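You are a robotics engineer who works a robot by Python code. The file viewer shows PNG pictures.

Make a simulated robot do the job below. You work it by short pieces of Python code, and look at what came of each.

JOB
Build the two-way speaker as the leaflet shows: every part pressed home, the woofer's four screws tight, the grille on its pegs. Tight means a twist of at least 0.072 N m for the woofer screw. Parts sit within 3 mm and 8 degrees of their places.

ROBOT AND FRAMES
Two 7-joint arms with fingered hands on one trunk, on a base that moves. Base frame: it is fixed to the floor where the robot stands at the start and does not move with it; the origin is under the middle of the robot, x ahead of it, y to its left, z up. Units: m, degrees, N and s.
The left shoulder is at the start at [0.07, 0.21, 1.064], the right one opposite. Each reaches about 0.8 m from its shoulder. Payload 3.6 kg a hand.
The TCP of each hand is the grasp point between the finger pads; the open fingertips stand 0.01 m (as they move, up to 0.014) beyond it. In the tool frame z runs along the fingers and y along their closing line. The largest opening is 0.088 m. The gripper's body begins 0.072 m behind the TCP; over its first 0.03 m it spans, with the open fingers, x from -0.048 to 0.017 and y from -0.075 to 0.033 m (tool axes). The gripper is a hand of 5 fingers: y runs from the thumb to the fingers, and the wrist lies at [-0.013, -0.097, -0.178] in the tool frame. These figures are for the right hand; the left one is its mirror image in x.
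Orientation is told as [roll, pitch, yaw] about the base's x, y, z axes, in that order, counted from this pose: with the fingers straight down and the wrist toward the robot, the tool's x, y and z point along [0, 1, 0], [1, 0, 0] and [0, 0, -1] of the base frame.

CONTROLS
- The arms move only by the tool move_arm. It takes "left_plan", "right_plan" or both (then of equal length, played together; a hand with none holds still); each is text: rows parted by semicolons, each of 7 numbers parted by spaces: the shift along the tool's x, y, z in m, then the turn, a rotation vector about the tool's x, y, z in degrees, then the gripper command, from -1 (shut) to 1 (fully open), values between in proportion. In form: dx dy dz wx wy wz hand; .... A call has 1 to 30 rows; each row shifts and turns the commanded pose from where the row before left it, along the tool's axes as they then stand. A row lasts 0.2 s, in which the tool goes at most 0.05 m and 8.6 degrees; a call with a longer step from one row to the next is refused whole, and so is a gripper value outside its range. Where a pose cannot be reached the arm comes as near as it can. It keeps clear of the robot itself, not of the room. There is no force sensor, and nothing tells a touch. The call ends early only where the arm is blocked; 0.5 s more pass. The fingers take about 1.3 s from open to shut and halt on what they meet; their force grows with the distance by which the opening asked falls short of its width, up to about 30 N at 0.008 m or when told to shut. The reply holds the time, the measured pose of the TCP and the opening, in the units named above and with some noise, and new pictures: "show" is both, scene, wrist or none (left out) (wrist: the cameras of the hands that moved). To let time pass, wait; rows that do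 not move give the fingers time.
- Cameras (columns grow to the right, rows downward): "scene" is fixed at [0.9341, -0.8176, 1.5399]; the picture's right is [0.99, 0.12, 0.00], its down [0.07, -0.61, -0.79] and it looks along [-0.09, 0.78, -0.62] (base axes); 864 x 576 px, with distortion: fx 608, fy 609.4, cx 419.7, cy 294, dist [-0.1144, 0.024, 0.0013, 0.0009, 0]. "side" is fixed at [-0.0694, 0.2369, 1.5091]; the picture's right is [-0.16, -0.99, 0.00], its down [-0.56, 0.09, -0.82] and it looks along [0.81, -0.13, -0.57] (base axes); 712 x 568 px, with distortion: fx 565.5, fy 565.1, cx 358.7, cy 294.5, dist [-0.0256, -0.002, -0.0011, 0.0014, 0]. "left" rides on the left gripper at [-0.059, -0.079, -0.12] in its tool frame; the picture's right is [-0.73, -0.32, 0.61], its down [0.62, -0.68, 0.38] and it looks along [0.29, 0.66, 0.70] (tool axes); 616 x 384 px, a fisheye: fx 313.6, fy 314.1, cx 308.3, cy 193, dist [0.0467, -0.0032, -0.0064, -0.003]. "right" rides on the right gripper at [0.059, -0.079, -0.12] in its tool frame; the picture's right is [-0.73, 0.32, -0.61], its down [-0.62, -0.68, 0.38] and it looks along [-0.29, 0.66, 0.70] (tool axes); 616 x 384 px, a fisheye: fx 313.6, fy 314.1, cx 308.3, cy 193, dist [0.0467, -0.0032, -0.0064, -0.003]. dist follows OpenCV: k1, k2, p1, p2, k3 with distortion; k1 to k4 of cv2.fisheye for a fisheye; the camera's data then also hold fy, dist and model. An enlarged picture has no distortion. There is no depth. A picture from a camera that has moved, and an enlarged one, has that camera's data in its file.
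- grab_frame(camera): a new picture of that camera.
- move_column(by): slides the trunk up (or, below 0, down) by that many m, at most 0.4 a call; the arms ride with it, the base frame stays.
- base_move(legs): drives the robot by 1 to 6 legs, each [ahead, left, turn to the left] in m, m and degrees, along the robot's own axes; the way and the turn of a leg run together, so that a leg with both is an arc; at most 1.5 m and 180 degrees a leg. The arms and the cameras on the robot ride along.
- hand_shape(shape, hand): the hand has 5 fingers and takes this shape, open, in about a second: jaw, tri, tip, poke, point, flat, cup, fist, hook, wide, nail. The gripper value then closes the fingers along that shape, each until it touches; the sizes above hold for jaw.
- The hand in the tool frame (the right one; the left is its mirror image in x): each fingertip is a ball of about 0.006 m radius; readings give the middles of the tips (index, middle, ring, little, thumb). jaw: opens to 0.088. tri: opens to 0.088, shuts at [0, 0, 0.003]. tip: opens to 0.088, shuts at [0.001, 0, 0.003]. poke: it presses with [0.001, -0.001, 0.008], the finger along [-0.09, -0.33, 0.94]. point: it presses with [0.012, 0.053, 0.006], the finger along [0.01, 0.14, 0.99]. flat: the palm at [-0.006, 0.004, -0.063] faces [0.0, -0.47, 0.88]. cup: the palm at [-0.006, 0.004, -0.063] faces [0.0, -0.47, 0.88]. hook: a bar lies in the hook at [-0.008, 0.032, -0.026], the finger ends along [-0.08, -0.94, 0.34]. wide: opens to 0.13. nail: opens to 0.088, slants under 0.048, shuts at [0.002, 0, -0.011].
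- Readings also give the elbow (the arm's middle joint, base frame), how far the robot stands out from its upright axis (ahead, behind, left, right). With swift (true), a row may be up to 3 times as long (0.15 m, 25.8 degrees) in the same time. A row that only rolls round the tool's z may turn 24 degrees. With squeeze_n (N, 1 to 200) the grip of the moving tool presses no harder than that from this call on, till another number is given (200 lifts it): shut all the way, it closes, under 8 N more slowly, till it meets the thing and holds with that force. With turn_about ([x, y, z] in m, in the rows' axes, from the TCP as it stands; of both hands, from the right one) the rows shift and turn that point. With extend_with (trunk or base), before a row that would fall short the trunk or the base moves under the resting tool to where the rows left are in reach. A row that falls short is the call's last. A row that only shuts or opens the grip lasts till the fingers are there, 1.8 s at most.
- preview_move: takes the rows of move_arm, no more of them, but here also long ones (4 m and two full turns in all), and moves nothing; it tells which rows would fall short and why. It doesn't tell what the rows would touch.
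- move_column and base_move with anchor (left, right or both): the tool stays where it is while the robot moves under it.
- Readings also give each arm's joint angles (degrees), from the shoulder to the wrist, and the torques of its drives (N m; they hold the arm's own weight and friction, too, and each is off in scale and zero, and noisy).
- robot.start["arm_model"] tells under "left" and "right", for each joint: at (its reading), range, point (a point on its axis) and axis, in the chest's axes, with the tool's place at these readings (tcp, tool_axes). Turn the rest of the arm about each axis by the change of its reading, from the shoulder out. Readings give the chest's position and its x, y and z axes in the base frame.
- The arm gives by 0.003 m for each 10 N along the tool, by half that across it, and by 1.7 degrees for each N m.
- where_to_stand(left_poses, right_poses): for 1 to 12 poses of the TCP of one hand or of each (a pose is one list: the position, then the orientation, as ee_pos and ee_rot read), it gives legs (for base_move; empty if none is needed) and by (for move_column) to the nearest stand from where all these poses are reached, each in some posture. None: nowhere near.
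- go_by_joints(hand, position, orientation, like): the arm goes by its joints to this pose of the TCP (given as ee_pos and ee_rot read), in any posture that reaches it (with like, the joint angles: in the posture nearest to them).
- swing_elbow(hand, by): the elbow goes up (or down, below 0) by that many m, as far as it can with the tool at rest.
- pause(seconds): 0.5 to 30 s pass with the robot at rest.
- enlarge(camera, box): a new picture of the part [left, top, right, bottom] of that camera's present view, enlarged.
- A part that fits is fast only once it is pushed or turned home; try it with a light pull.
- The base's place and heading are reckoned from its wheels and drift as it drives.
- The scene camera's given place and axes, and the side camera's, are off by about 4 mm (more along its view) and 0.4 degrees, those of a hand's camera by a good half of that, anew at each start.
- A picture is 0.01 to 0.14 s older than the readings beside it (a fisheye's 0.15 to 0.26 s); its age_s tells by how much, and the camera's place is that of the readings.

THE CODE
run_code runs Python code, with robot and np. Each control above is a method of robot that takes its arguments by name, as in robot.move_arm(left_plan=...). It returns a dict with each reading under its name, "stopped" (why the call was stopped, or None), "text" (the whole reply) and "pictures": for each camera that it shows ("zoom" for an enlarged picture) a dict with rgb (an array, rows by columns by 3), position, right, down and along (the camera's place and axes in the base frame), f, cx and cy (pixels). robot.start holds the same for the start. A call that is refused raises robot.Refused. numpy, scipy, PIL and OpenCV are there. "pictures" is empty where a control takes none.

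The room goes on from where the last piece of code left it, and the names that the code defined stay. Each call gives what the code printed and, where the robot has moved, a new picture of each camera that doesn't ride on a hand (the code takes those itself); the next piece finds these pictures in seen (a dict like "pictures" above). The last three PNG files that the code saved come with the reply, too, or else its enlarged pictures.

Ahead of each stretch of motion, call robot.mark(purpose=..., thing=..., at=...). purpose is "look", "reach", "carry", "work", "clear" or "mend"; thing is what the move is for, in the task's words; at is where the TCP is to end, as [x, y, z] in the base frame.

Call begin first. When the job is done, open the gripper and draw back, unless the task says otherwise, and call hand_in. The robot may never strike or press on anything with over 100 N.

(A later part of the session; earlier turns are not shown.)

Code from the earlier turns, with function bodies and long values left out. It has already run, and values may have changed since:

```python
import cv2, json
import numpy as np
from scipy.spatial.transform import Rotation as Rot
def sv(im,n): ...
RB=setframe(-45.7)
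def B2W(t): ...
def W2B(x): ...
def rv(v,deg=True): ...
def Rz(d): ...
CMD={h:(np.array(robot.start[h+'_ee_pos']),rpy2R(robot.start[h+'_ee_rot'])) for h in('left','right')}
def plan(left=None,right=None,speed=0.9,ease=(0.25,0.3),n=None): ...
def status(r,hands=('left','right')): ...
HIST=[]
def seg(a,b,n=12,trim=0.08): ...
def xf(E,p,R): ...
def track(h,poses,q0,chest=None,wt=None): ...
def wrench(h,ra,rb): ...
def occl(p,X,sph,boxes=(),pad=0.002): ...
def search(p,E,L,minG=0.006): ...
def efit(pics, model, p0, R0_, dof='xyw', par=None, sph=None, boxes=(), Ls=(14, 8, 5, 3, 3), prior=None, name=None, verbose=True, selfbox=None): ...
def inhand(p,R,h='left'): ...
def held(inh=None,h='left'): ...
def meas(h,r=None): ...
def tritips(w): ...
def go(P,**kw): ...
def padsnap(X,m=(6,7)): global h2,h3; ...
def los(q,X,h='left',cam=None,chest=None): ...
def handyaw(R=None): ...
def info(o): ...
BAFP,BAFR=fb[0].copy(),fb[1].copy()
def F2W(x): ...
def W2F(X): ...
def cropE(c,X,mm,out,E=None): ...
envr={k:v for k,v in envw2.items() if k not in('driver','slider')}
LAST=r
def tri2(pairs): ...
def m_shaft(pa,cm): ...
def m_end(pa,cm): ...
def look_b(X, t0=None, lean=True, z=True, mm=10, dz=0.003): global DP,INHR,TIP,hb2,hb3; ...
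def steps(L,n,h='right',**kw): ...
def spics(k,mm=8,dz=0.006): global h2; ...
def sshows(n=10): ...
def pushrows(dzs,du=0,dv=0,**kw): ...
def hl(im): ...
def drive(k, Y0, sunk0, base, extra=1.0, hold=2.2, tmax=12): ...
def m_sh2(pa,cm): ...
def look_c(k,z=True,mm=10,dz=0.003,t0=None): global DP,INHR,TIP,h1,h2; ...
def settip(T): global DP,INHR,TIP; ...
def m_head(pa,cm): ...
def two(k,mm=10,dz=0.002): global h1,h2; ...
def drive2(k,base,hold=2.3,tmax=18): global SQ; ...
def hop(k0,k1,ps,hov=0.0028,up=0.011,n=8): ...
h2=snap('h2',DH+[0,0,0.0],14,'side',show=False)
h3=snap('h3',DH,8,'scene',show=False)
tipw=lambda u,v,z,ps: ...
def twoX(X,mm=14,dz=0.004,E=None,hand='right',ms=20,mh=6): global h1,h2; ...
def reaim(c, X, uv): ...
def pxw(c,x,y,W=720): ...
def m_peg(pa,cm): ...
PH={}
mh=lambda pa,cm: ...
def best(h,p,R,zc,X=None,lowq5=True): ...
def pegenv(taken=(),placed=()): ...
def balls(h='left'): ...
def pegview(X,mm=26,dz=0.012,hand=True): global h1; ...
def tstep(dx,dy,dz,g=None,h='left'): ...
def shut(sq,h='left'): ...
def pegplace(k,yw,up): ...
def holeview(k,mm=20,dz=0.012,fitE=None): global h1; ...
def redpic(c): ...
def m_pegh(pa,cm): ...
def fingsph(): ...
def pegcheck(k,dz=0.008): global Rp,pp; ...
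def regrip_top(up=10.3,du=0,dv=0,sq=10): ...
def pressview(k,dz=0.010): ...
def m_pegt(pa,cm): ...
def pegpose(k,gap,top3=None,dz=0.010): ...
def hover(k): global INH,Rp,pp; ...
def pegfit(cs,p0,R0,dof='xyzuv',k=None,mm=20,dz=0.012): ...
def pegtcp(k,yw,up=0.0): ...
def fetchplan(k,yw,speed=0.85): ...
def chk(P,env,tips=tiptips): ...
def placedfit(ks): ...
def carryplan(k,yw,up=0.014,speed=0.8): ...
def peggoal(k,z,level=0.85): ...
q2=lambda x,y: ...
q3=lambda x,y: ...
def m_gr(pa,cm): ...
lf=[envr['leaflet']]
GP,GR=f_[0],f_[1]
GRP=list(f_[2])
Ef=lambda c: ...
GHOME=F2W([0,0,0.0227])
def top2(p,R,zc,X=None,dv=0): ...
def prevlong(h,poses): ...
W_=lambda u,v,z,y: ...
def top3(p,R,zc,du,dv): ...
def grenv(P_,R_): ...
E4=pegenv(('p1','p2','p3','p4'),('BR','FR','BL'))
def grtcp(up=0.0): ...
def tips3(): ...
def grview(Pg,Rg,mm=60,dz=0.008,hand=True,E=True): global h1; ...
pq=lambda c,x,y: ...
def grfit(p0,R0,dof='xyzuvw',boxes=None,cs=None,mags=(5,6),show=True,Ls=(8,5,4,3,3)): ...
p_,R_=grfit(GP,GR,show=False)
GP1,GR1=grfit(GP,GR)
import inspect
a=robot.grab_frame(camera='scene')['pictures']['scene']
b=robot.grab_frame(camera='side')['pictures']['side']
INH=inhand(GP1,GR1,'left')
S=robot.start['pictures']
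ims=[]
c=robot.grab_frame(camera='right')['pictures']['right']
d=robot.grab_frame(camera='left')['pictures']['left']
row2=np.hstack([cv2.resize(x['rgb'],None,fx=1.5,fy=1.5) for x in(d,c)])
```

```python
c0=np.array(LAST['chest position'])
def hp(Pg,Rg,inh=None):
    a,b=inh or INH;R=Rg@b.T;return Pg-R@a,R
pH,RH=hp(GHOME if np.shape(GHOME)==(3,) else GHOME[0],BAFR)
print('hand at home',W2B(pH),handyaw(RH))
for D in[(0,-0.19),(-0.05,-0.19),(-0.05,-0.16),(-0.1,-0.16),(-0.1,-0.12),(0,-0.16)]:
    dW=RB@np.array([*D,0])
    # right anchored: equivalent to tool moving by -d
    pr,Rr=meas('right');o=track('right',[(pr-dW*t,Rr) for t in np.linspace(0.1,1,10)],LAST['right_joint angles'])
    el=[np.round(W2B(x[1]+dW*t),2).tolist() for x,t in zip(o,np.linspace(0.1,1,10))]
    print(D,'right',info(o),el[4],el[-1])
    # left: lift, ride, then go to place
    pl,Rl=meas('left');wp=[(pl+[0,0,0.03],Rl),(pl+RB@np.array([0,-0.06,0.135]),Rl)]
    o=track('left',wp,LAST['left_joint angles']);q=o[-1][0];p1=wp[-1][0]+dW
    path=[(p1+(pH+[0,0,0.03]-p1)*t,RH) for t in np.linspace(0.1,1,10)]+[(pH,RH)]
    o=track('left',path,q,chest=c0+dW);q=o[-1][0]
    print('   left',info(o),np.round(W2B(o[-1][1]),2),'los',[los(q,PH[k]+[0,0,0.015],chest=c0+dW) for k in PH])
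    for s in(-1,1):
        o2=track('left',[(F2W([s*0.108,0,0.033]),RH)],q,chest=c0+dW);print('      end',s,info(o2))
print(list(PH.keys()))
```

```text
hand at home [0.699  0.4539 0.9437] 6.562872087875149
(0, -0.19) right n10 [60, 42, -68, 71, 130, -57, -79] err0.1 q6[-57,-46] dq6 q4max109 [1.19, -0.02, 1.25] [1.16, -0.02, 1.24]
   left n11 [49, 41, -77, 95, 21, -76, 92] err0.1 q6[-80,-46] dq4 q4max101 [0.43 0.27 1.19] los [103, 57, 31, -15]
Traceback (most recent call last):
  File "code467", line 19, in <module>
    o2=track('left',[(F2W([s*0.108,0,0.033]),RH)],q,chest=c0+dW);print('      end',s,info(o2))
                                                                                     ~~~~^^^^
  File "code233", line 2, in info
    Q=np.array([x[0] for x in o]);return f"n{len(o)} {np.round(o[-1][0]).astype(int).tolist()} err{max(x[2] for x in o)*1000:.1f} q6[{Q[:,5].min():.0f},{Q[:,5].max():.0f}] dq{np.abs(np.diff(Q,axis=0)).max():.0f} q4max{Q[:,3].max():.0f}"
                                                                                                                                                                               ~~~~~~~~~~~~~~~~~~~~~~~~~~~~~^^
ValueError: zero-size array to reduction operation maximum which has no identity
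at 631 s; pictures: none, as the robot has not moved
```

```python
for D in[(0,-0.19),(0,-0.22),(0,-0.25),(-0.05,-0.19),(-0.05,-0.22),(-0.1,-0.19),(-0.1,-0.22),(0.0,-0.28)]:
    dW=RB@np.array([*D,0])
    pr,Rr=meas('right');o=track('right',[(pr-dW*t,Rr) for t in np.linspace(0.1,1,10)],LAST['right_joint angles'])
    el=[np.round(W2B(x[1]+dW*t),2).tolist() for x,t in zip(o,np.linspace(0.1,1,10))]
    print(D,'right',info(o),el[4],el[-1])
    pl,Rl=meas('left');wp=[(pl+[0,0,0.03],Rl),(pl+RB@np.array([0,-0.02,0.135]),Rl)]
    o=track('left',wp,LAST['left_joint angles']);q=o[-1][0];p1=wp[-1][0]+dW
    path=[(p1+(pH+[0,0,0.03]-p1)*t,RH) for t in np.linspace(0.1,1,10)]+[(pH,RH)]
    o=track('left',path,q,chest=c0+dW);q=o[-1][0]
    print('   left',info(o),np.round(W2B(o[-1][1]),2),'los',[los(q,PH[k]+[0,0,0.015],chest=c0+dW) for k in PH])
    for s in(-1,1):
        o2=track('left',[(F2W([s*0.05,0,0.033]),RH),(F2W([s*0.108,0,0.033]),RH)],q,chest=c0+dW);print('      end',s,info(o2))
print(list(PH.keys()))
```

```text
(0, -0.19) right n10 [60, 42, -68, 71, 130, -57, -79] err0.1 q6[-57,-46] dq6 q4max109 [1.19, -0.02, 1.25] [1.16, -0.02, 1.24]
   left n11 [50, 41, -77, 95, 21, -76, 92] err0.1 q6[-80,-44] dq5 q4max99 [0.43 0.27 1.2 ] los [103, 58, 31, -14]
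      end -1 n2 [45, 60, -77, 108, 22, -69, 93] err0.0 q6[-74,-69] dq10 q4max108
      end 1 n2 [55, 22, -77, 77, 22, -79, 90] err0.0 q6[-79,-79] dq12 q4max88
(0, -0.22) right n10 [62, 35, -68, 61, 130, -60, -82] err0.2 q6[-60,-46] dq8 q4max108 [1.19, -0.02, 1.25] [1.14, -0.02, 1.24]
   left n11 [52, 39, -77, 88, 23, -72, 89] err0.1 q6[-76,-44] dq5 q4max93 [0.44 0.24 1.2 ] los [128, 75, 31, 8]
      end -1 n2 [47, 58, -76, 101, 24, -66, 89] err0.0 q6[-71,-66] dq10 q4max101
      end 1 n2 [57, 20, -77, 69, 23, -74, 87] err0.0 q6[-75,-74] dq12 q4max81
(0, -0.25) right n10 [65, 28, -68, 49, 130, -64, -85] err0.2 q6[-64,-46] dq11 q4max108 [1.18, -0.02, 1.25] [1.12, -0.01, 1.24]
   left n11 [54, 37, -76, 80, 25, -68, 85] err0.1 q6[-72,-44] dq4 q4max87 [0.45 0.22 1.2 ] los [134, 97, 31, 15]
      end -1 n2 [49, 56, -76, 94, 27, -63, 85] err0.0 q6[-67,-63] dq9 q4max94
      end 1 n2 [59, 17, -77, 59, 25, -69, 82] err0.0 q6[-70,-69] dq14 q4max73
(-0.05, -0.19) right n10 [61, 41, -67, 60, 133, -66, -86] err0.1 q6[-66,-47] dq7 q4max108 [1.17, -0.02, 1.25] [1.11, -0.01, 1.24]
   left n11 [55, 33, -83, 88, 23, -77, 95] err0.1 q6[-81,-45] dq5 q4max95 [0.42 0.28 1.2 ] los [95, 55, 30, -20]
      end -1 n2 [51, 52, -83, 105, 22, -74, 96] err0.0 q6[-77,-74] dq10 q4max105
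      end 1 n2 [59, 13, -82, 65, 25, -76, 92] err0.0 q6[-79,-76] dq15 q4max80
(-0.05, -0.22) right n10 [65, 33, -67, 48, 132, -70, -89] err0.2 q6[-70,-47] dq11 q4max108 [1.16, -0.02, 1.25] [1.09, -0.01, 1.25]
   left n11 [54, 31, -77, 81, 23, -74, 89] err0.1 q6[-78,-45] dq5 q4max90 [0.43 0.25 1.19] los [118, 66, 31, -1]
      end -1 n2 [49, 50, -77, 98, 23, -71, 90] err0.0 q6[-74,-71] dq10 q4max98
      end 1 n2 [59, 10, -77, 56, 23, -72, 86] err0.0 q6[-75,-72] dq16 q4max72
(-0.1, -0.19) right n10 [65, 37, -66, 43, 134, -76, -94] err0.2 q6[-76,-48] dq12 q4max107 [1.14, -0.02, 1.25] [1.05, 0.01, 1.25]
   left n11 [59, 24, -86, 79, 25, -77, 97] err0.1 q6[-81,-45] dq8 q4max93 [0.42 0.29 1.2 ] los [93, 57, 26, -18]
      end -1 n2 [56, 44, -86, 100, 24, -77, 98] err0.0 q6[-79,-77] dq10 q4max100
      end 1 n2 [63, 1, -85, 49, 28, -72, 91] err0.0 q6[-77,-72] dq20 q4max69
(-0.1, -0.22) right n10 [73, 26, -86, 21, 151, -81, -103] err0.6 q6[-81,-48] dq23 q4max107 [1.14, -0.02, 1.25] [1.01, 0.03, 1.27]
   left n11 [56, 22, -78, 72, 22, -75, 89] err0.1 q6[-79,-45] dq6 q4max89 [0.43 0.25 1.19] los [117, 65, 31, -2]
      end -1 n2 [51, 42, -77, 93, 23, -75, 90] err0.0 q6[-76,-75] dq10 q4max93
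      end 1 n2 [62, -3, -77, 36, 24, -66, 83] err0.1 q6[-74,-66] dq25 q4max61
(0.0, -0.28) right n10 [69, 17, -68, 28, 131, -71, -92] err0.2 q6[-71,-46] dq19 q4max107 [1.18, -0.02, 1.24] [1.07, -0.0, 1.26]
   left n11 [56, 34, -76, 71, 27, -64, 80] err0.1 q6[-68,-44] dq5 q4max82 [0.47 0.19 1.21] los [134, 106, 31, 15]
      end -1 n2 [51, 53, -75, 86, 29, -60, 80] err0.0 q6[-64,-60] dq9 q4max86
      end 1 n2 [61, 13, -76, 47, 28, -63, 77] err0.0 q6[-65,-63] dq16 q4max64
['BL', 'FL', 'BR', 'FR']
at 631 s; pictures: none, as the robot has not moved
```

```python
pc,Rc=CMD['left']
robot.mark(purpose='carry',thing='grille',at=[float(x) for x in pH])
r0=LAST
r=go(plan(left=[(pc+RB@np.array([0,-0.001,0.012]),Rc),(pc+RB@np.array([0,-0.004,0.035]),Rc)],n=6))
print(np.round(wrench('left',r0,LAST)[0],1))
p_,R_=held(INH,'left');print('expected',np.round(W2B(p_),4))
GP2,GR2=grfit(p_,R_)
```

```text
left B [0.4203 0.7779 0.8733] err mm [ 0.3  3.  -0.9] rot err [-0.05 -0.02  0.25] w 0.0586 q [45.6, 51.5, -74.1, 50.5, 40.9, -33.2, 66.0] elbow [0.37 0.44 1.21]
t 632.3 chest z 1.3534 stopped None
[ 0.5 -0.9  0.2]
expected [0.4195 0.7762 0.8718]
grille B [0.4184 0.7756 0.8717] rpy [ 0.02  0.56 15.31]
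at 632 s; pictures: scene, side, b.png
```

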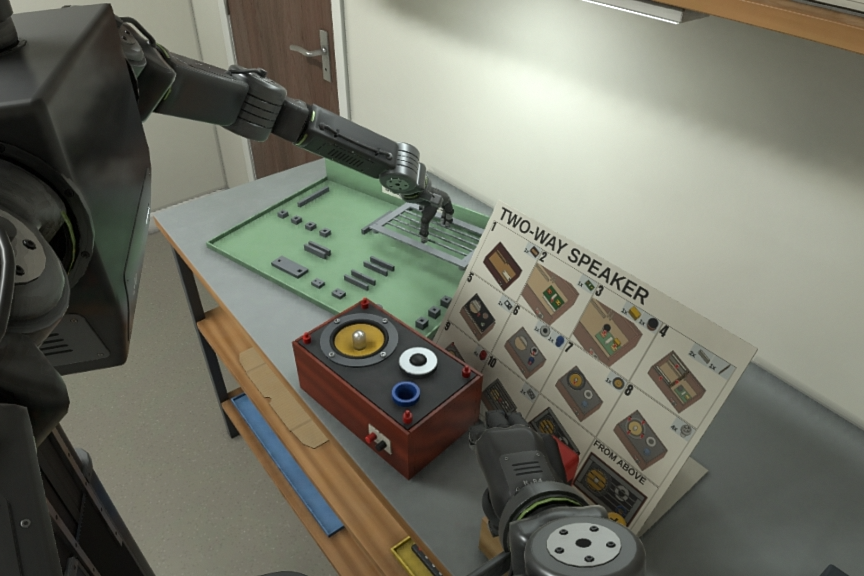

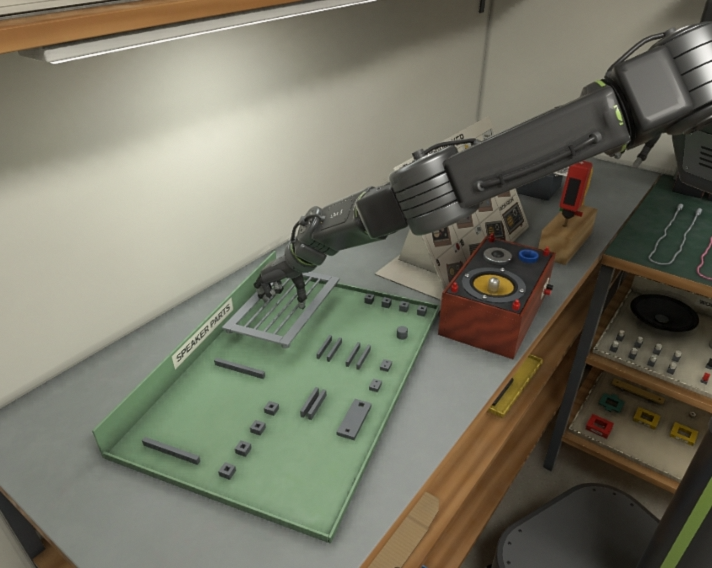

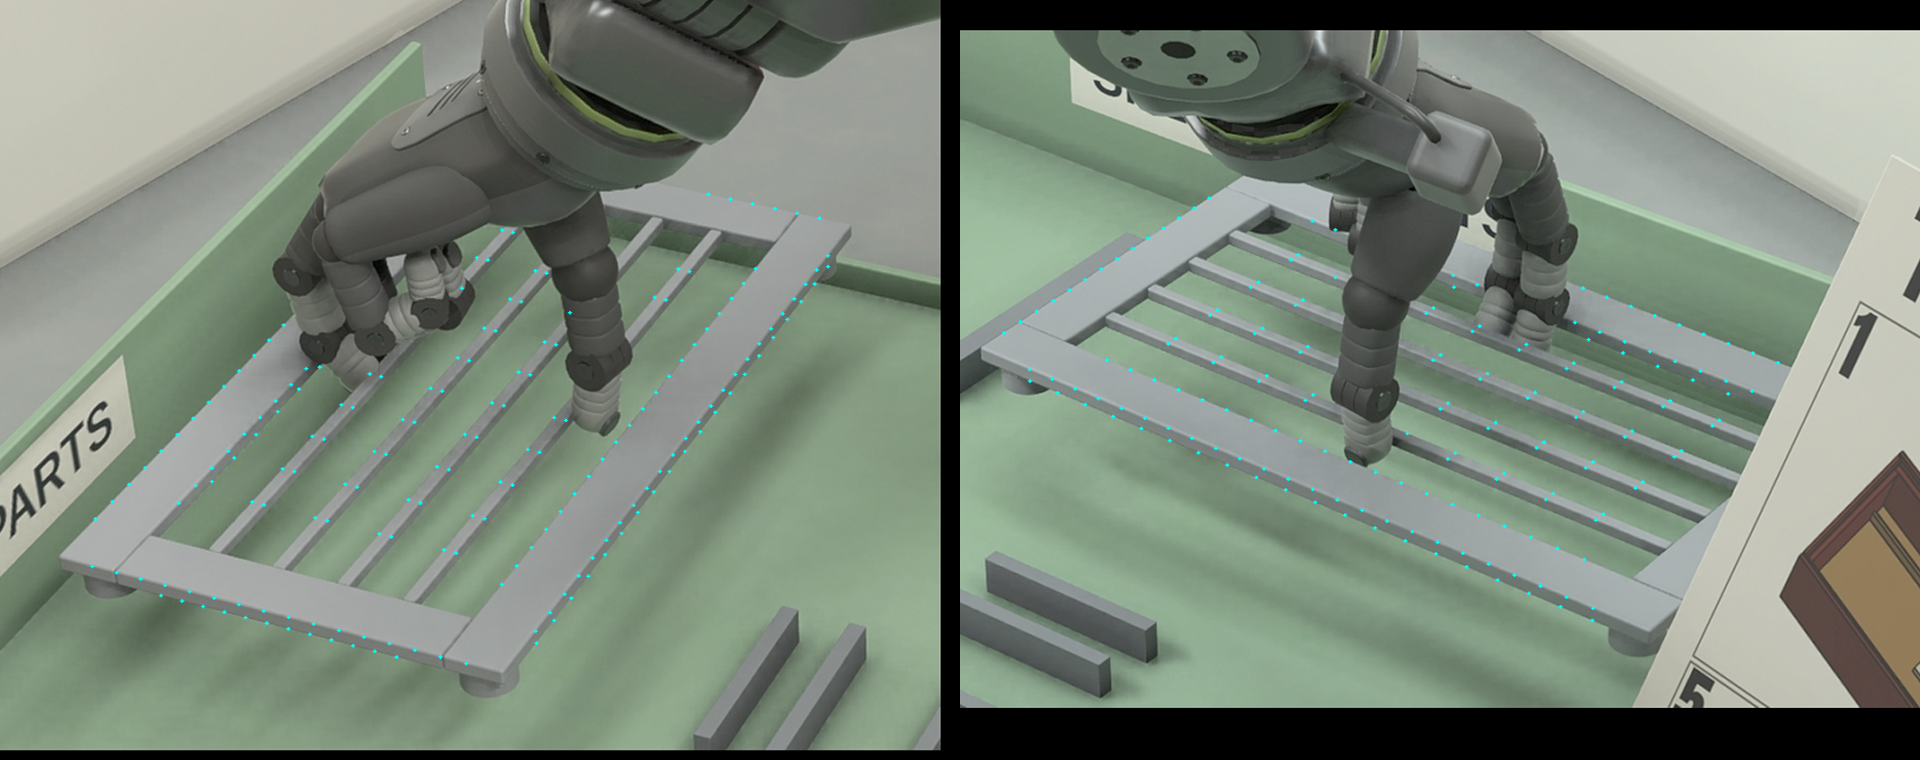

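```python
INH=inhand(GP2,GR2,'left');print(np.round(INH[0]*1000,1),np.round(Rot.from_matrix(INH[1]).as_euler('xyz',degrees=True),2))
pH,RH=hp(GHOME if np.shape(GHOME)==(3,) else GHOME[0],BAFR)
pc,Rc=CMD['left']
P=plan(left=[(pc+RB@np.array([0.0,-0.012,0.05]),Rc),(B2W([0.43,0.715,0.985]),RH)],speed=0.5)
print(len(P['left']),chk(P,{k:E4[k] for k in('leaflet','wedge','wall','sign','shelf')},tritips))
r=go(P)
p_,R_=held(INH,'left');print('expected',np.round(W2B(p_),4))
GP3,GR3=grfit(p_,R_)
```

```text
[ 2.5 -1.8  1.5] [-179.93   -0.57 -179.87]
n7 [47, 75, -73, 91, 41, -45, 70] err0.1 q6[-45,-35] dq7 q4max91 [0.28 0.4  1.29] every row is in reach ((61.6, 'ring', 'sign'), 0)
7 (61.6, 'every row is in reach')
left B [0.4301 0.7172 0.9841] err mm [ 0.1  2.2 -0.9] rot err [ 0.2  -0.07  0.33] w 0.0585 q [47.3, 75.5, -73.5, 91.3, 39.9, -44.9, 71.0] elbow [0.28 0.39 1.29]
t 634.3 chest z 1.3534 stopped None
expected [0.4279 0.7151 0.9826]
grille B [0.4281 0.7151 0.9829] rpy [0.13 0.02 7.53]
at 634 s; pictures: scene, side, b.png
```

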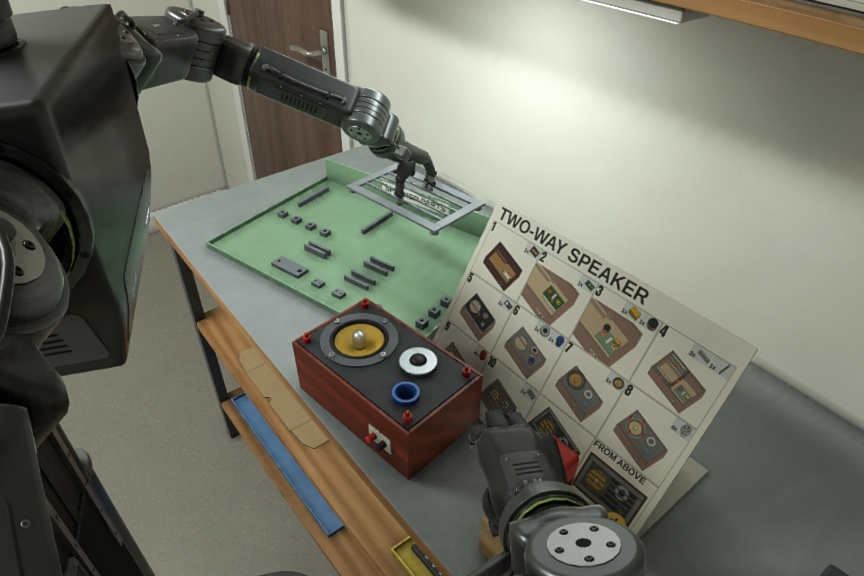

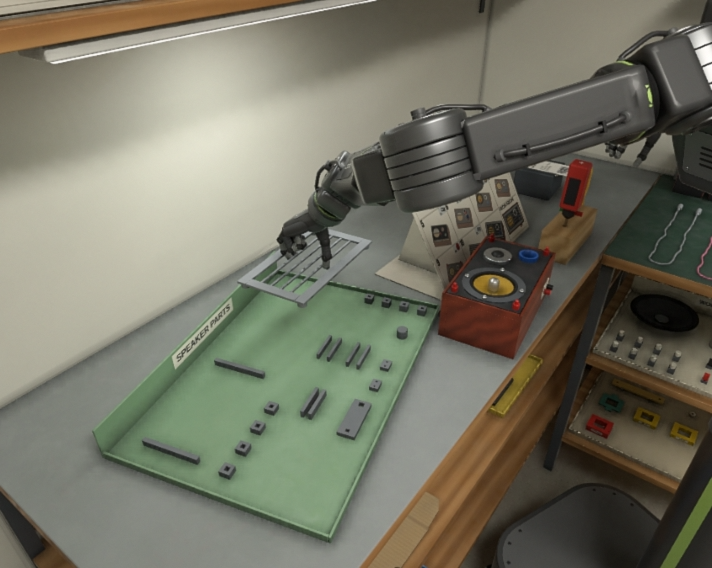

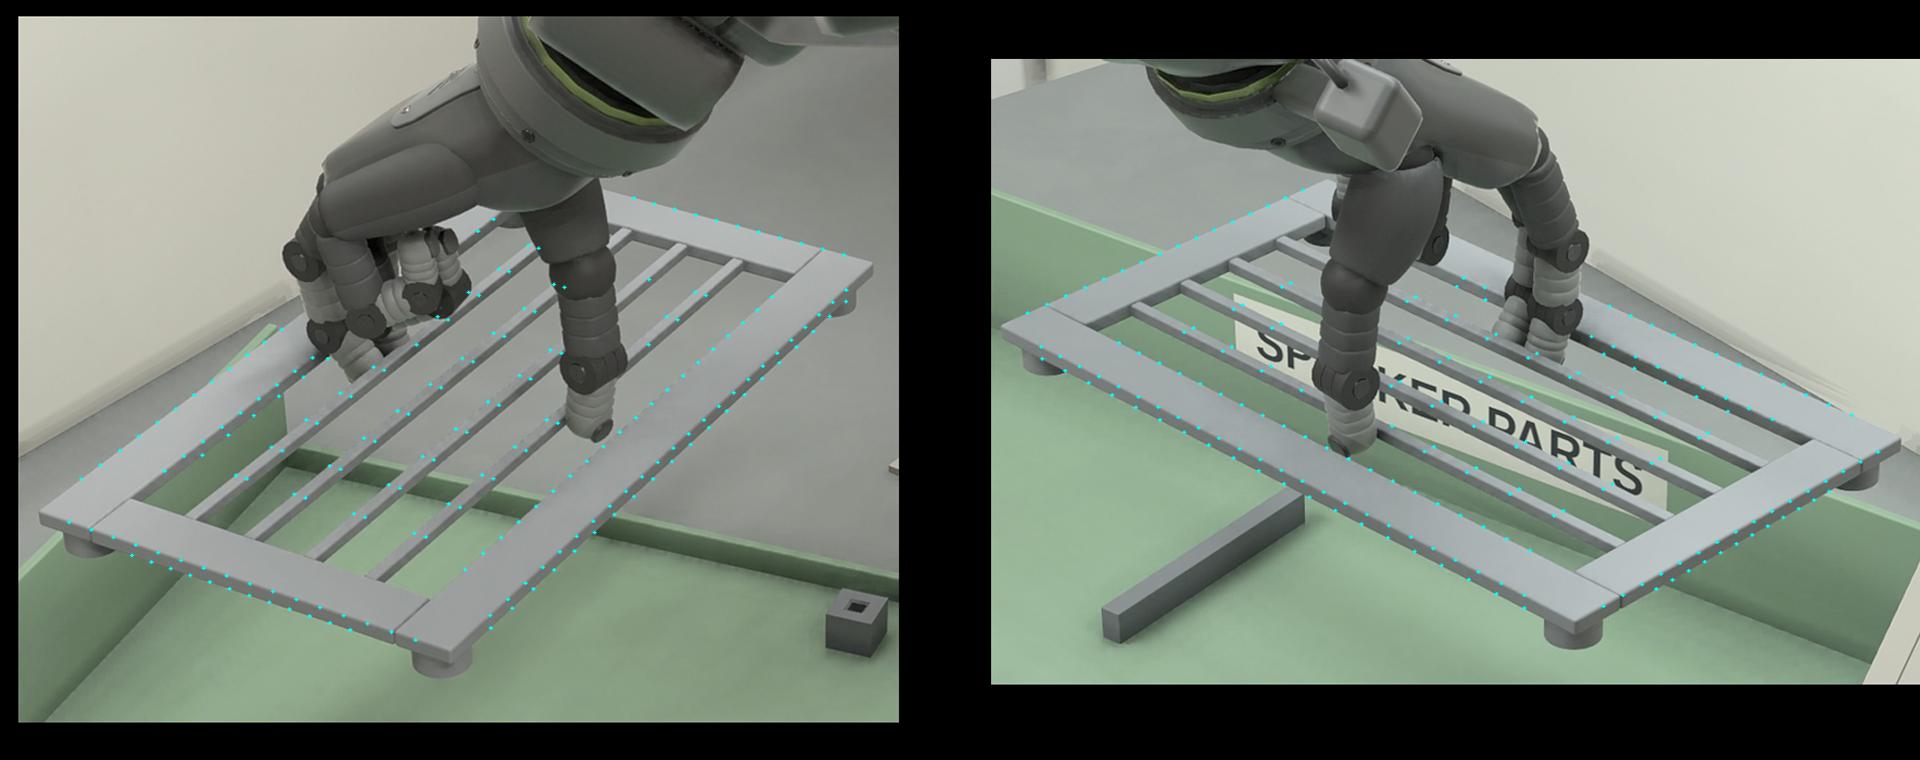

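```python
INH=inhand(GP3,GR3,'left')
def basemove(legs,anchor=None):
    global LAST
    old=LAST;offs={h:(CMD[h][0]-meas(h)[0],CMD[h][1]@meas(h)[1].T) for h in CMD}
    r=robot.base_move(legs=legs,**({'anchor':anchor} if anchor else {}));LAST=r;HIST.append(r)
    a=np.array(old['robot x, y, heading']);b=np.array(r['robot x, y, heading']);Rd=Rz(b[2]-a[2])
    for h in CMD:
        if anchor in(h,'both'): continue
        p,R=CMD[h];CMD[h]=(Rd@(p-[a[0],a[1],0])+[b[0],b[1],0],Rd@R)
    print(r['text'][:300] if r['stopped'] else '',b);status(r);return r
hd=np.radians(LAST['robot x, y, heading'][2]);dW=RB@np.array([0,-0.24,0])
leg=[float(dW[0]*np.cos(hd)+dW[1]*np.sin(hd)),float(-dW[0]*np.sin(hd)+dW[1]*np.cos(hd)),0.0];print(leg)
robot.mark(purpose='carry',thing='grille',at=[float(x) for x in pH])
r=basemove([leg],anchor='right')
print(r['text'][:200])
p_,R_=held(INH,'left');print('expected',np.round(W2B(p_),4))
GP4,GR4=grfit(p_,R_,Ls=(14,8,5,4,3,3))
```

```text
[-0.22042713152234092, -0.0949309206151116, 0.0]
 [ 0.3501 -0.6124 20.9   ]
left B [0.4314 0.4828 0.9837] err mm [-0.3  5.4 -1.3] rot err [ 0.08 -0.04  0.29] w 0.0585 q [47.3, 75.6, -73.5, 91.4, 39.9, -44.9, 71.1] elbow [0.28 0.16 1.29]
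right B [1.0221 0.3446 1.0775] err mm [2.1 4.6 1.9] rot err [ 0.13 -0.04 -0.21] w 0.0612 q [63.9, 31.3, -67.9, 55.0, 129.3, -62.6, -82.7] elbow [ 1.13 -0.01  1.24]
t 639.8 chest z 1.353 stopped None
time_s: 639.8
left_ee_pos: [0.6466, 0.0281, 0.9841]
left_ee_rot: [-0.6, 0.0, 51.8]
left_width: 0.0585
left_shape: tri
left_fingertips: [[-0.0068, 0.0341, 0.0032], [0.0084, 0.0337, 0.0026], [0.0217, -0
expected [0.4295 0.4807 0.9825]
grille B [0.4289 0.4768 0.9817] rpy [ 0.07 -0.13  7.92]
at 640 s; pictures: scene, side, b.png
```

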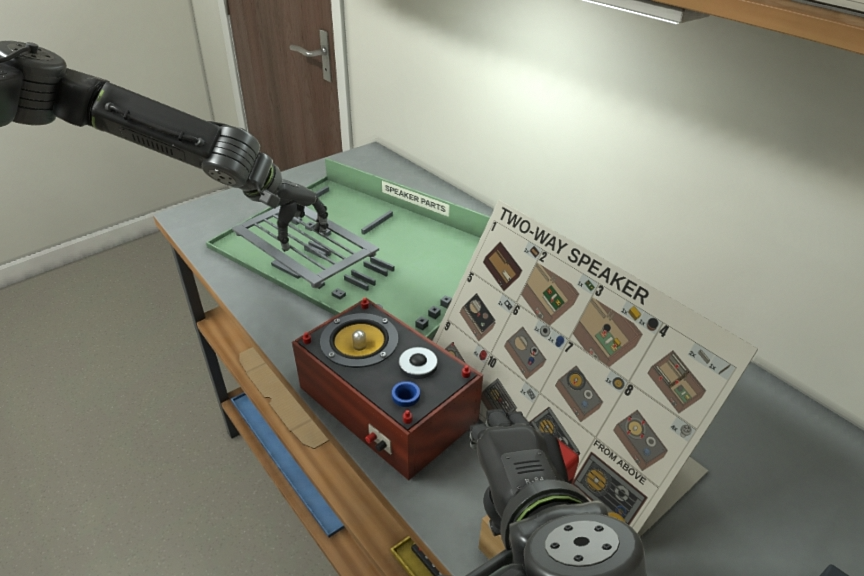

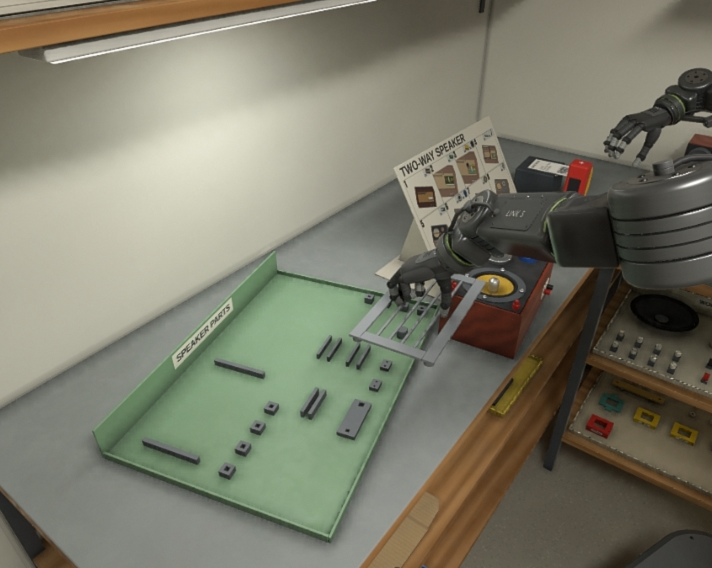

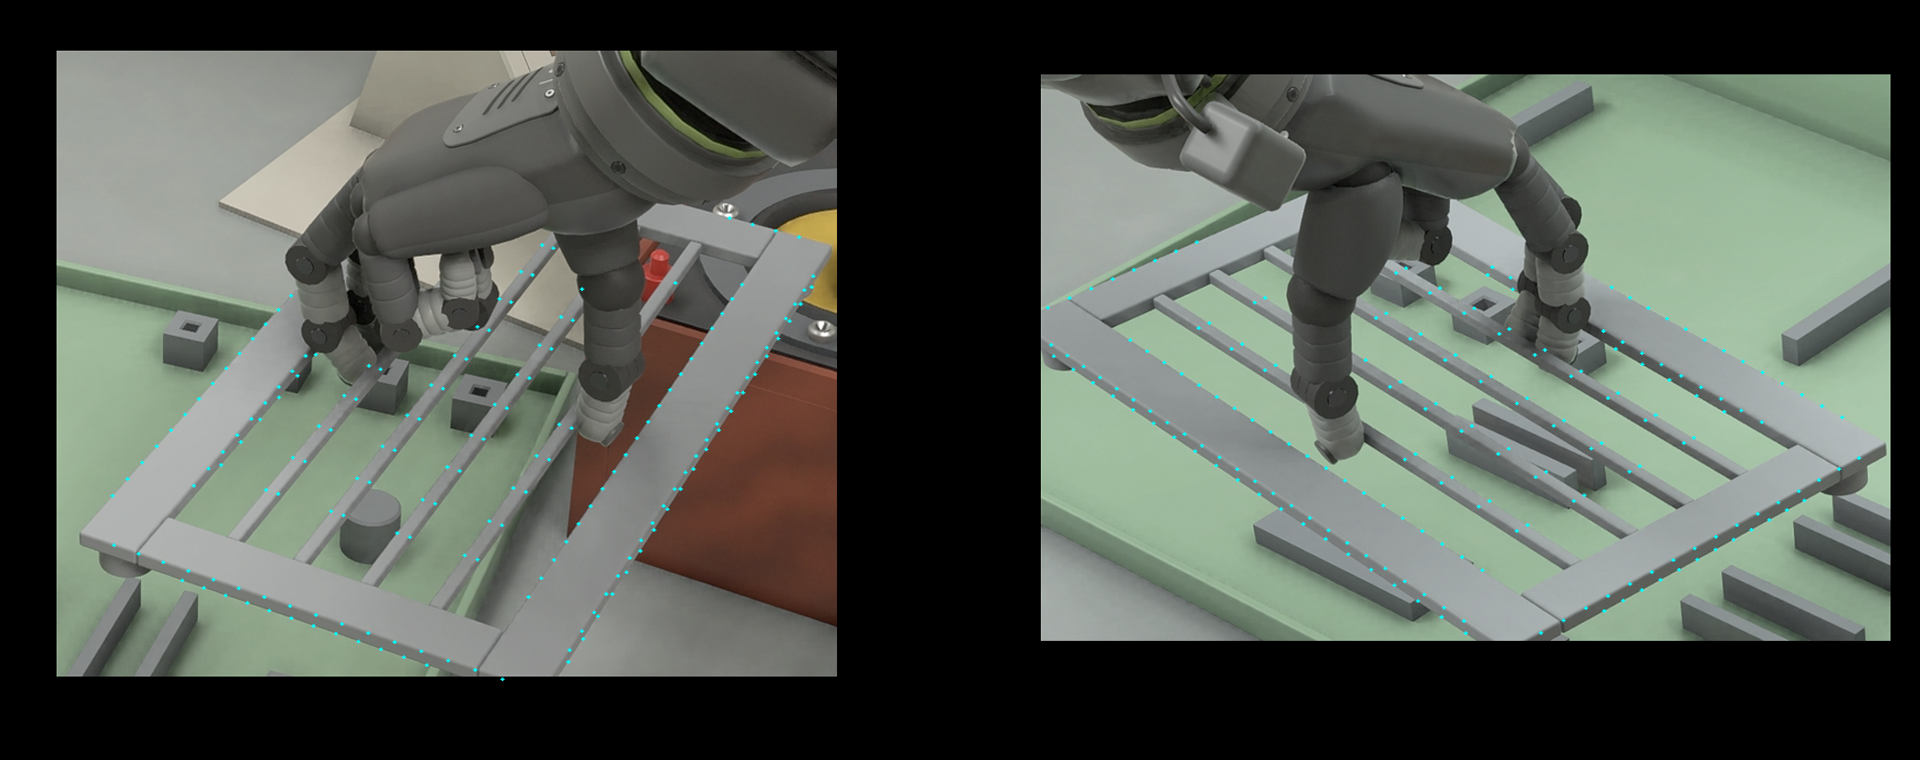

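```python
GH=GHOME if np.shape(GHOME)==(3,) else GHOME[0]
def gmove(Pn,Rn,Pt,Rt):
    # command pose that takes the held grille from (Pn,Rn) to (Pt,Rt); both as the fixed cameras see them
    a,b=INH;Rh0=Rn@b.T;ph0=Pn-Rh0@a;Rh1=Rt@b.T;ph1=Pt-Rh1@a
    pm,Rm=meas('left');Q=Rz(np.degrees(Rot.from_matrix(Rm@Rh0.T).as_rotvec()[2]))
    pc,Rc=CMD['left'];return pc+Q@(ph1-ph0),Q@(Rh1@Rh0.T)@Q.T@Rc
g1=gmove(GP4,GR4,GH+RB@np.array([-0.07,0.003,0.031]),BAFR);g2=gmove(GP4,GR4,GH+[0,0,0.0135],BAFR)
P=plan(left=[g1,g2],speed=0.55)
print(len(P['left']),chk(P,E4,tritips))
# lowest cup height along the path
print([ (round(W2B(p)[0],3),round(p[2],4)) for p,R,g in P['left']])
r=go(P)
GP5,GR5=grfit(GH+[0,0,0.0135],BAFR,Ls=(14,8,5,4,3,3),mags=(5,4.2));print('home',np.round(W2B(GH),4))
```

```text
n13 [53, 39, -75, 87, 25, -73, 86] err0.1 q6[-73,-46] dq4 q4max98 [0.44 0.23 1.21] every row is in reach ((18.2, 'index', 'tweeter'), 12)
13 (18.2, 'every row is in reach')
[(np.float64(0.438), np.float64(0.985)), (np.float64(0.455), np.float64(0.9849)), (np.float64(0.479), np.float64(0.9845)), (np.float64(0.505), np.float64(0.9838)), (np.float64(0.531), np.float64(0.9828)), (np.float64(0.557), np.float64(0.9816)), (np.float64(0.583), np.float64(0.98)), (np.float64(0.609), np.float64(0.9782)), (np.float64(0.635), np.float64(0.9761)), (np.float64(0.66), np.float64(0.9711)), (np.float64(0.681), np.float64(0.965)), (np.float64(0.696), np.float64(0.9605)), (np.float64(0.701), np.float64(0.959))]
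left B [0.7018 0.4555 0.9581] err mm [ 1.2  5.  -0.9] rot err [ 0.14 -0.06  0.45] w 0.0583 q [52.6, 38.9, -74.6, 86.2, 24.2, -72.7, 86.2] elbow [0.44 0.23 1.21]
t 642.9 chest z 1.3555 stopped None
grille B [0.6985 0.4522 0.9558] rpy [-0.05 -0.57  7.04]
home [0.6979 0.4523 0.9422]
at 643 s; pictures: scene, side, b.png
```

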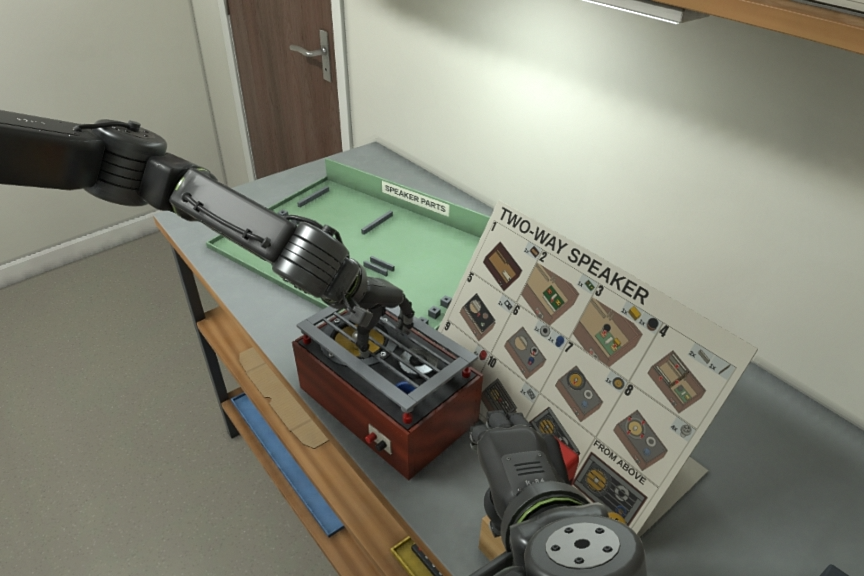

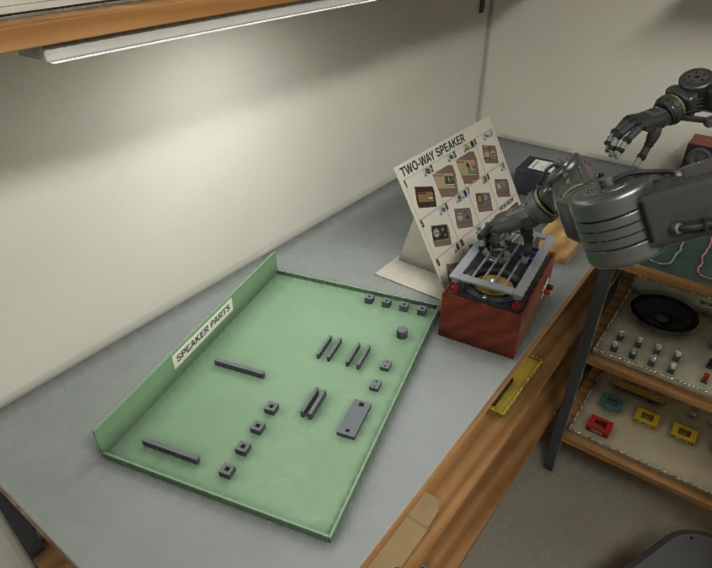

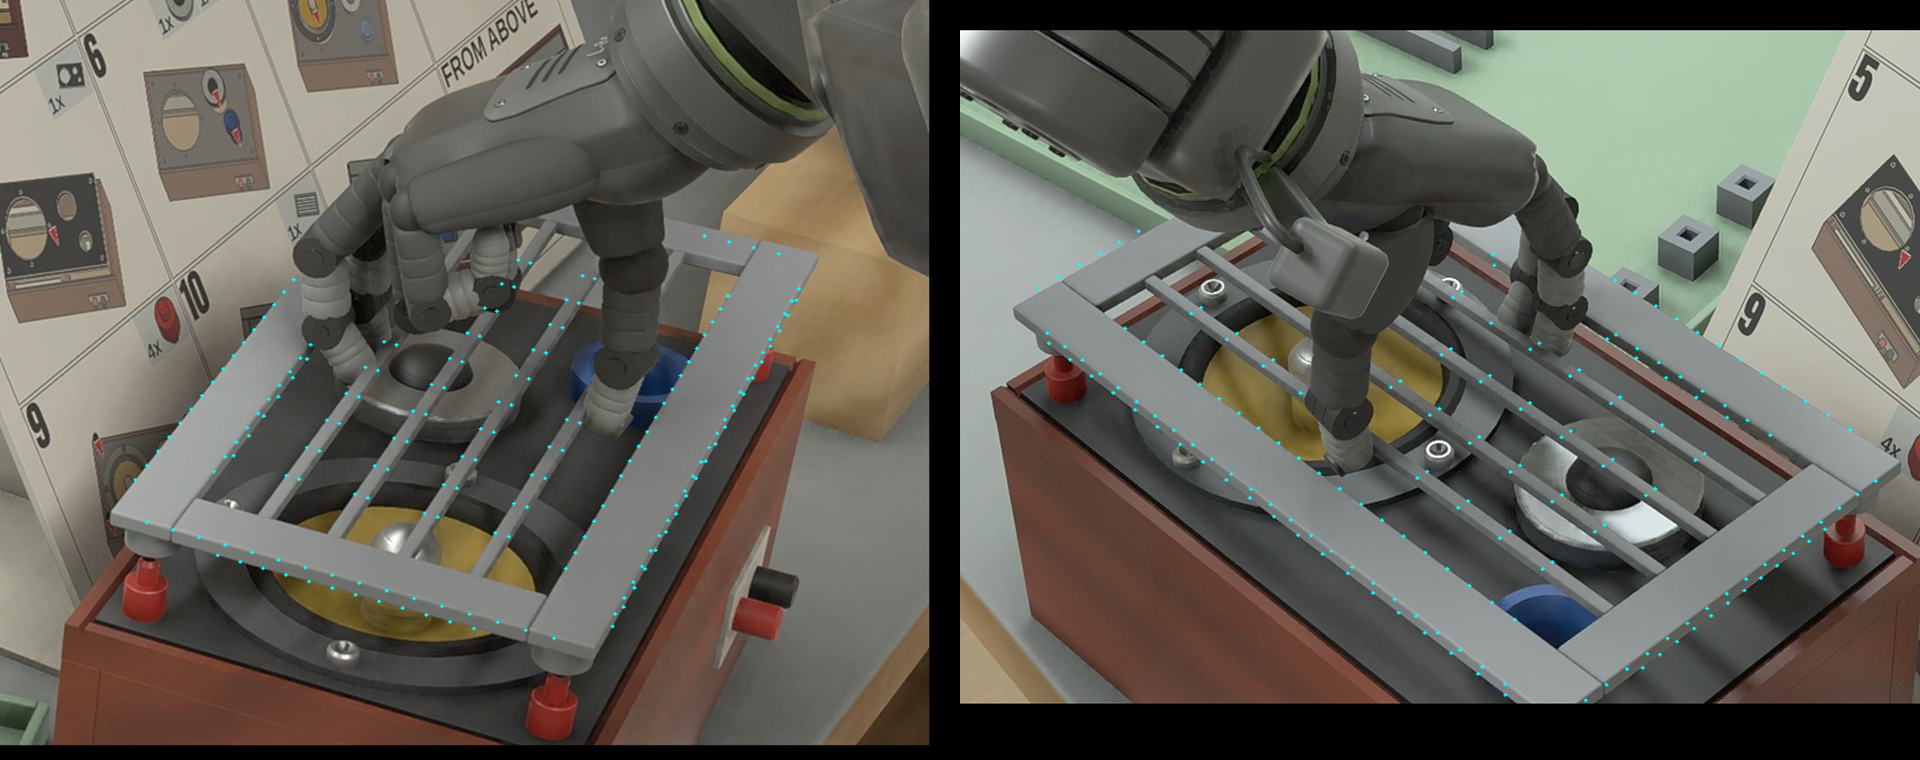

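```python
CUP={'BL':(-1,1),'FL':(-1,-1),'BR':(1,1),'FR':(1,-1)}
def cupE(c,Pg,Rg,k):
    sx,sy=CUP[k];cc=np.array([sx*0.108,sy*0.058,-0.0127]);t=np.linspace(0,2*np.pi,40,endpoint=False)
    ring=cc+0.008*np.c_[np.cos(t),np.sin(t),0*t];cm=(c['position']-Pg)@Rg-cc
    ring=ring[(ring-cc)[:,:2]@cm[:2]>-1e-4*np.linalg.norm(cm[:2])]
    a,b=GRP[0],GRP[1];s=np.linspace(0,0.025,9)
    edges=[[sx*a-sx*x,sy*b,0] for x in s]+[[sx*a,sy*b-sy*x,0] for x in s]
    return np.vstack([ring,edges])@Rg.T+Pg
def corners(Pg,Rg,dz=0.017,mm=19,keys=('BL','FL','BR','FR'),ov=True):
    cols=[];global CZ;CZ={}
    for k in keys:
        X=PH[k]+[0,0,dz];padsnap(X,(18,20));CZ[k]=(h2,h3)
        cols.append(np.vstack([cropE(c,X,mm,490,np.vstack([cupE(c,Pg,Rg,k),xf(m_peg([],(c['position']-PH[k])@RB),PH[k],RB)[::2,:3]]) if ov else None) for c in(h2,h3)]))
    sv(np.hstack(cols),'a.png')
corners(GP5,GR5,dz=0.02,mm=22)
print(GRP,{k:np.round(W2F(PH[k])*1000,1).tolist() for k in PH})
```

```text
[np.float64(0.11813074673523234), np.float64(0.06782392326071794), np.float64(0.01764848314575138), np.float64(0.00401215213998922), np.float64(0.020000306092970686), np.float64(0.0018787825422280227), np.float64(-0.00037509870796372587)] {'BL': [-108.0, 58.0, -0.1], 'FL': [-107.9, -58.0, -0.2], 'BR': [108.3, 57.8, 0.2], 'FR': [108.3, -58.2, 0.2]}
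at 643 s; pictures: a.png
```

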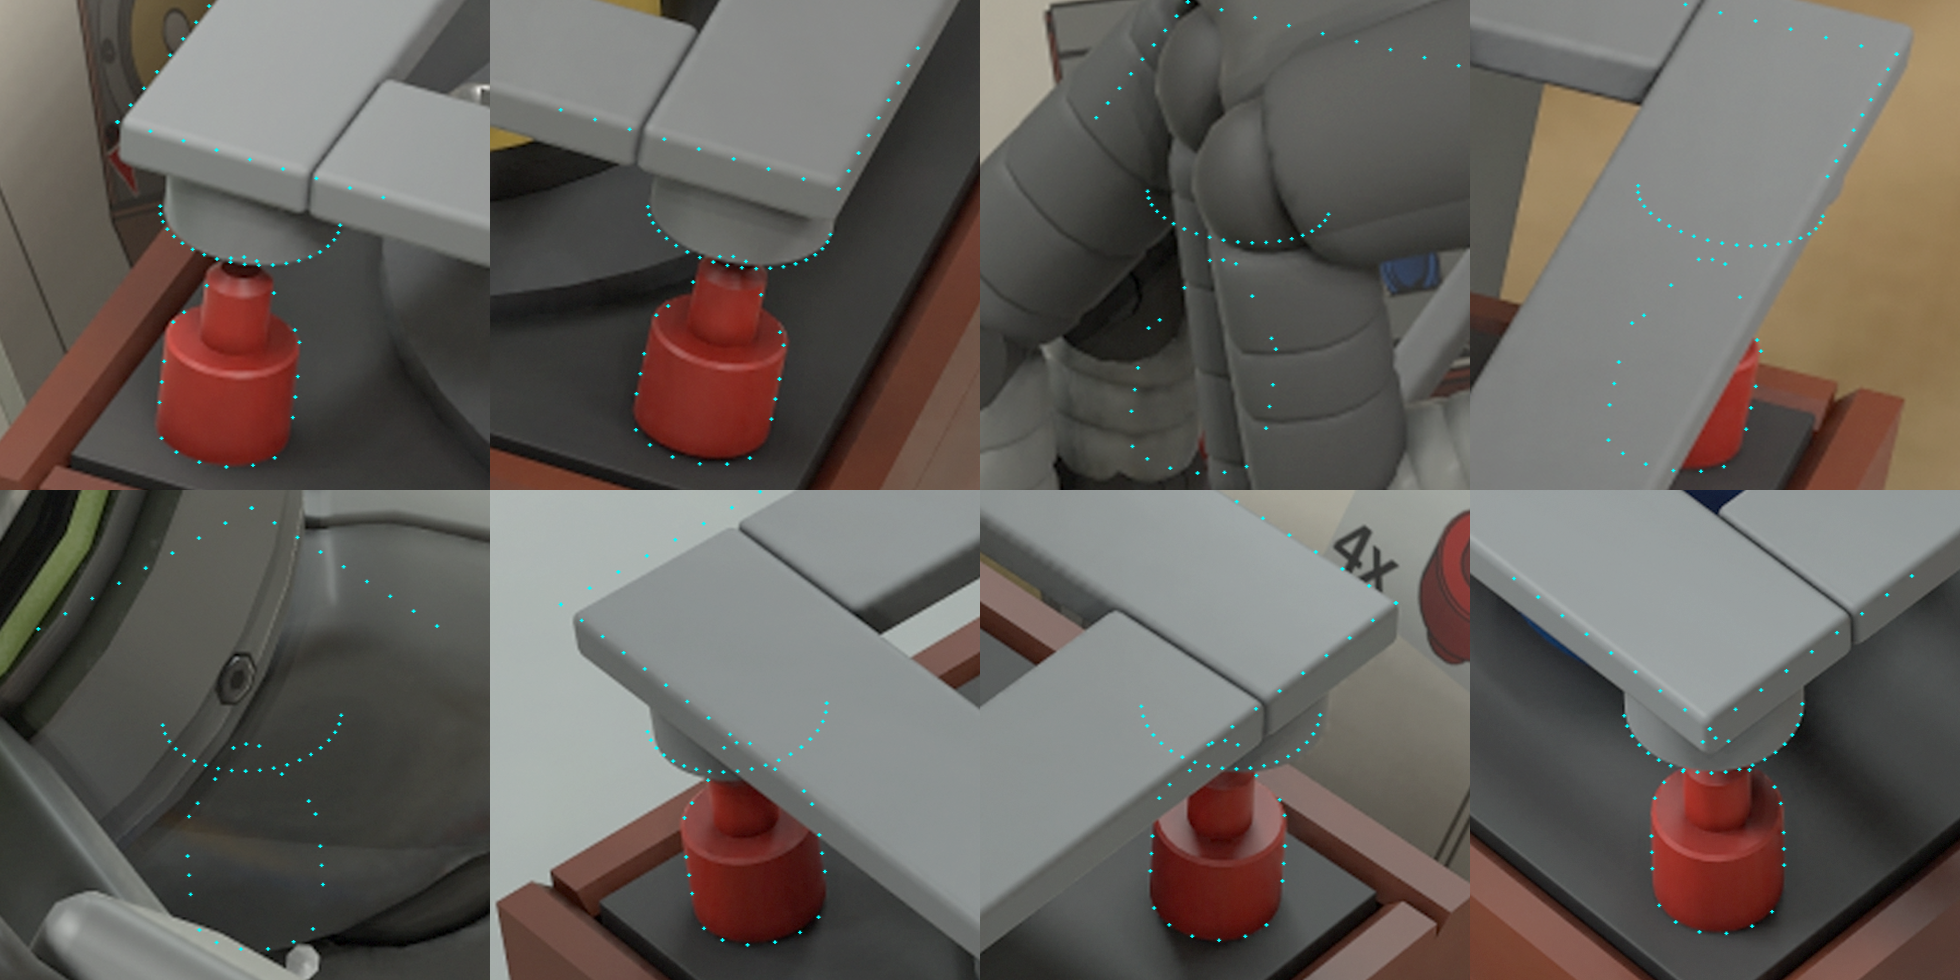

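```python
def m_gr2(pa,cm):
    a,b,w,t,yb,wb,zb=GRP;E=[]
    for sx in(-1,1):
        for sy in(-1,1):
            E+=[seg((sx*(a-0.002),sy*b,0),(sx*(a-0.03),sy*b,0),8),seg((sx*a,sy*(b-0.002),0),(sx*a,sy*(b-0.03),0),8)]
            if sy*cm[1]>b: E.append(seg((sx*(a-0.002),sy*b,-t),(sx*(a-0.03),sy*b,-t),6))
            if sx*cm[0]>a: E.append(seg((sx*a,sy*(b-0.019),-t),(sx*a,sy*(b-0.032),-t),4))
    return np.vstack(E)
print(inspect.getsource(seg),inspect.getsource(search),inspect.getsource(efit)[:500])
p0=GP5+RB@np.array([0.0014,0,0.00025]);R0g=GR5@rv([0,-0.66,0])
corners(p0,R0g,dz=0.024,mm=26)
```

```text
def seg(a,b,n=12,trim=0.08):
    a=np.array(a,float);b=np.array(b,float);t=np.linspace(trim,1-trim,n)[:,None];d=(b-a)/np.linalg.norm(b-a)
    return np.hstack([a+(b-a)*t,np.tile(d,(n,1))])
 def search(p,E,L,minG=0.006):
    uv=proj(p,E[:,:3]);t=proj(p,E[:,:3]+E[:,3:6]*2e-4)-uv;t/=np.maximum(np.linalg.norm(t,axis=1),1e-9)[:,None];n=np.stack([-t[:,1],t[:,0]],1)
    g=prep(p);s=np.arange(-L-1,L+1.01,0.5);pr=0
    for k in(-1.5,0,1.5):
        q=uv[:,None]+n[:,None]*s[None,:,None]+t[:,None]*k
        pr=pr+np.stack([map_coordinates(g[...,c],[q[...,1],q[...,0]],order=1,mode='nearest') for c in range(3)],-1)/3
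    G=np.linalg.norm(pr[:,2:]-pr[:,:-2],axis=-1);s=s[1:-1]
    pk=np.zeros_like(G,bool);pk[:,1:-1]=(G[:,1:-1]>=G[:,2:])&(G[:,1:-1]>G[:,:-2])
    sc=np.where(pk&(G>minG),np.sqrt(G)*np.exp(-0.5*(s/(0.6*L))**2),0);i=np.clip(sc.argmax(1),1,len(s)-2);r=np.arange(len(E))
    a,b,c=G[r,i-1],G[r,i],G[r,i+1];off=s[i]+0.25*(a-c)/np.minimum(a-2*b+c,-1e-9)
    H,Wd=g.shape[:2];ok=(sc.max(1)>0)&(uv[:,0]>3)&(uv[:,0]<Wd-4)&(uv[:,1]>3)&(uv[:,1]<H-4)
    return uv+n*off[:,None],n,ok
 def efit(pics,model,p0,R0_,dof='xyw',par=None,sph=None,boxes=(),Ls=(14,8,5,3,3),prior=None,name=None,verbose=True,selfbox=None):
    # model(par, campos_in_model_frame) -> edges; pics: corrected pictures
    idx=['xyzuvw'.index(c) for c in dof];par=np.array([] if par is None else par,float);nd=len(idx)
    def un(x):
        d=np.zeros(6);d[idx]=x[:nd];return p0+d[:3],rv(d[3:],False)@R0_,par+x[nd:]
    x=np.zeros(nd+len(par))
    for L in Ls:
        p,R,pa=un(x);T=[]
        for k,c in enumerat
at 643 s; pictures: a.png
```

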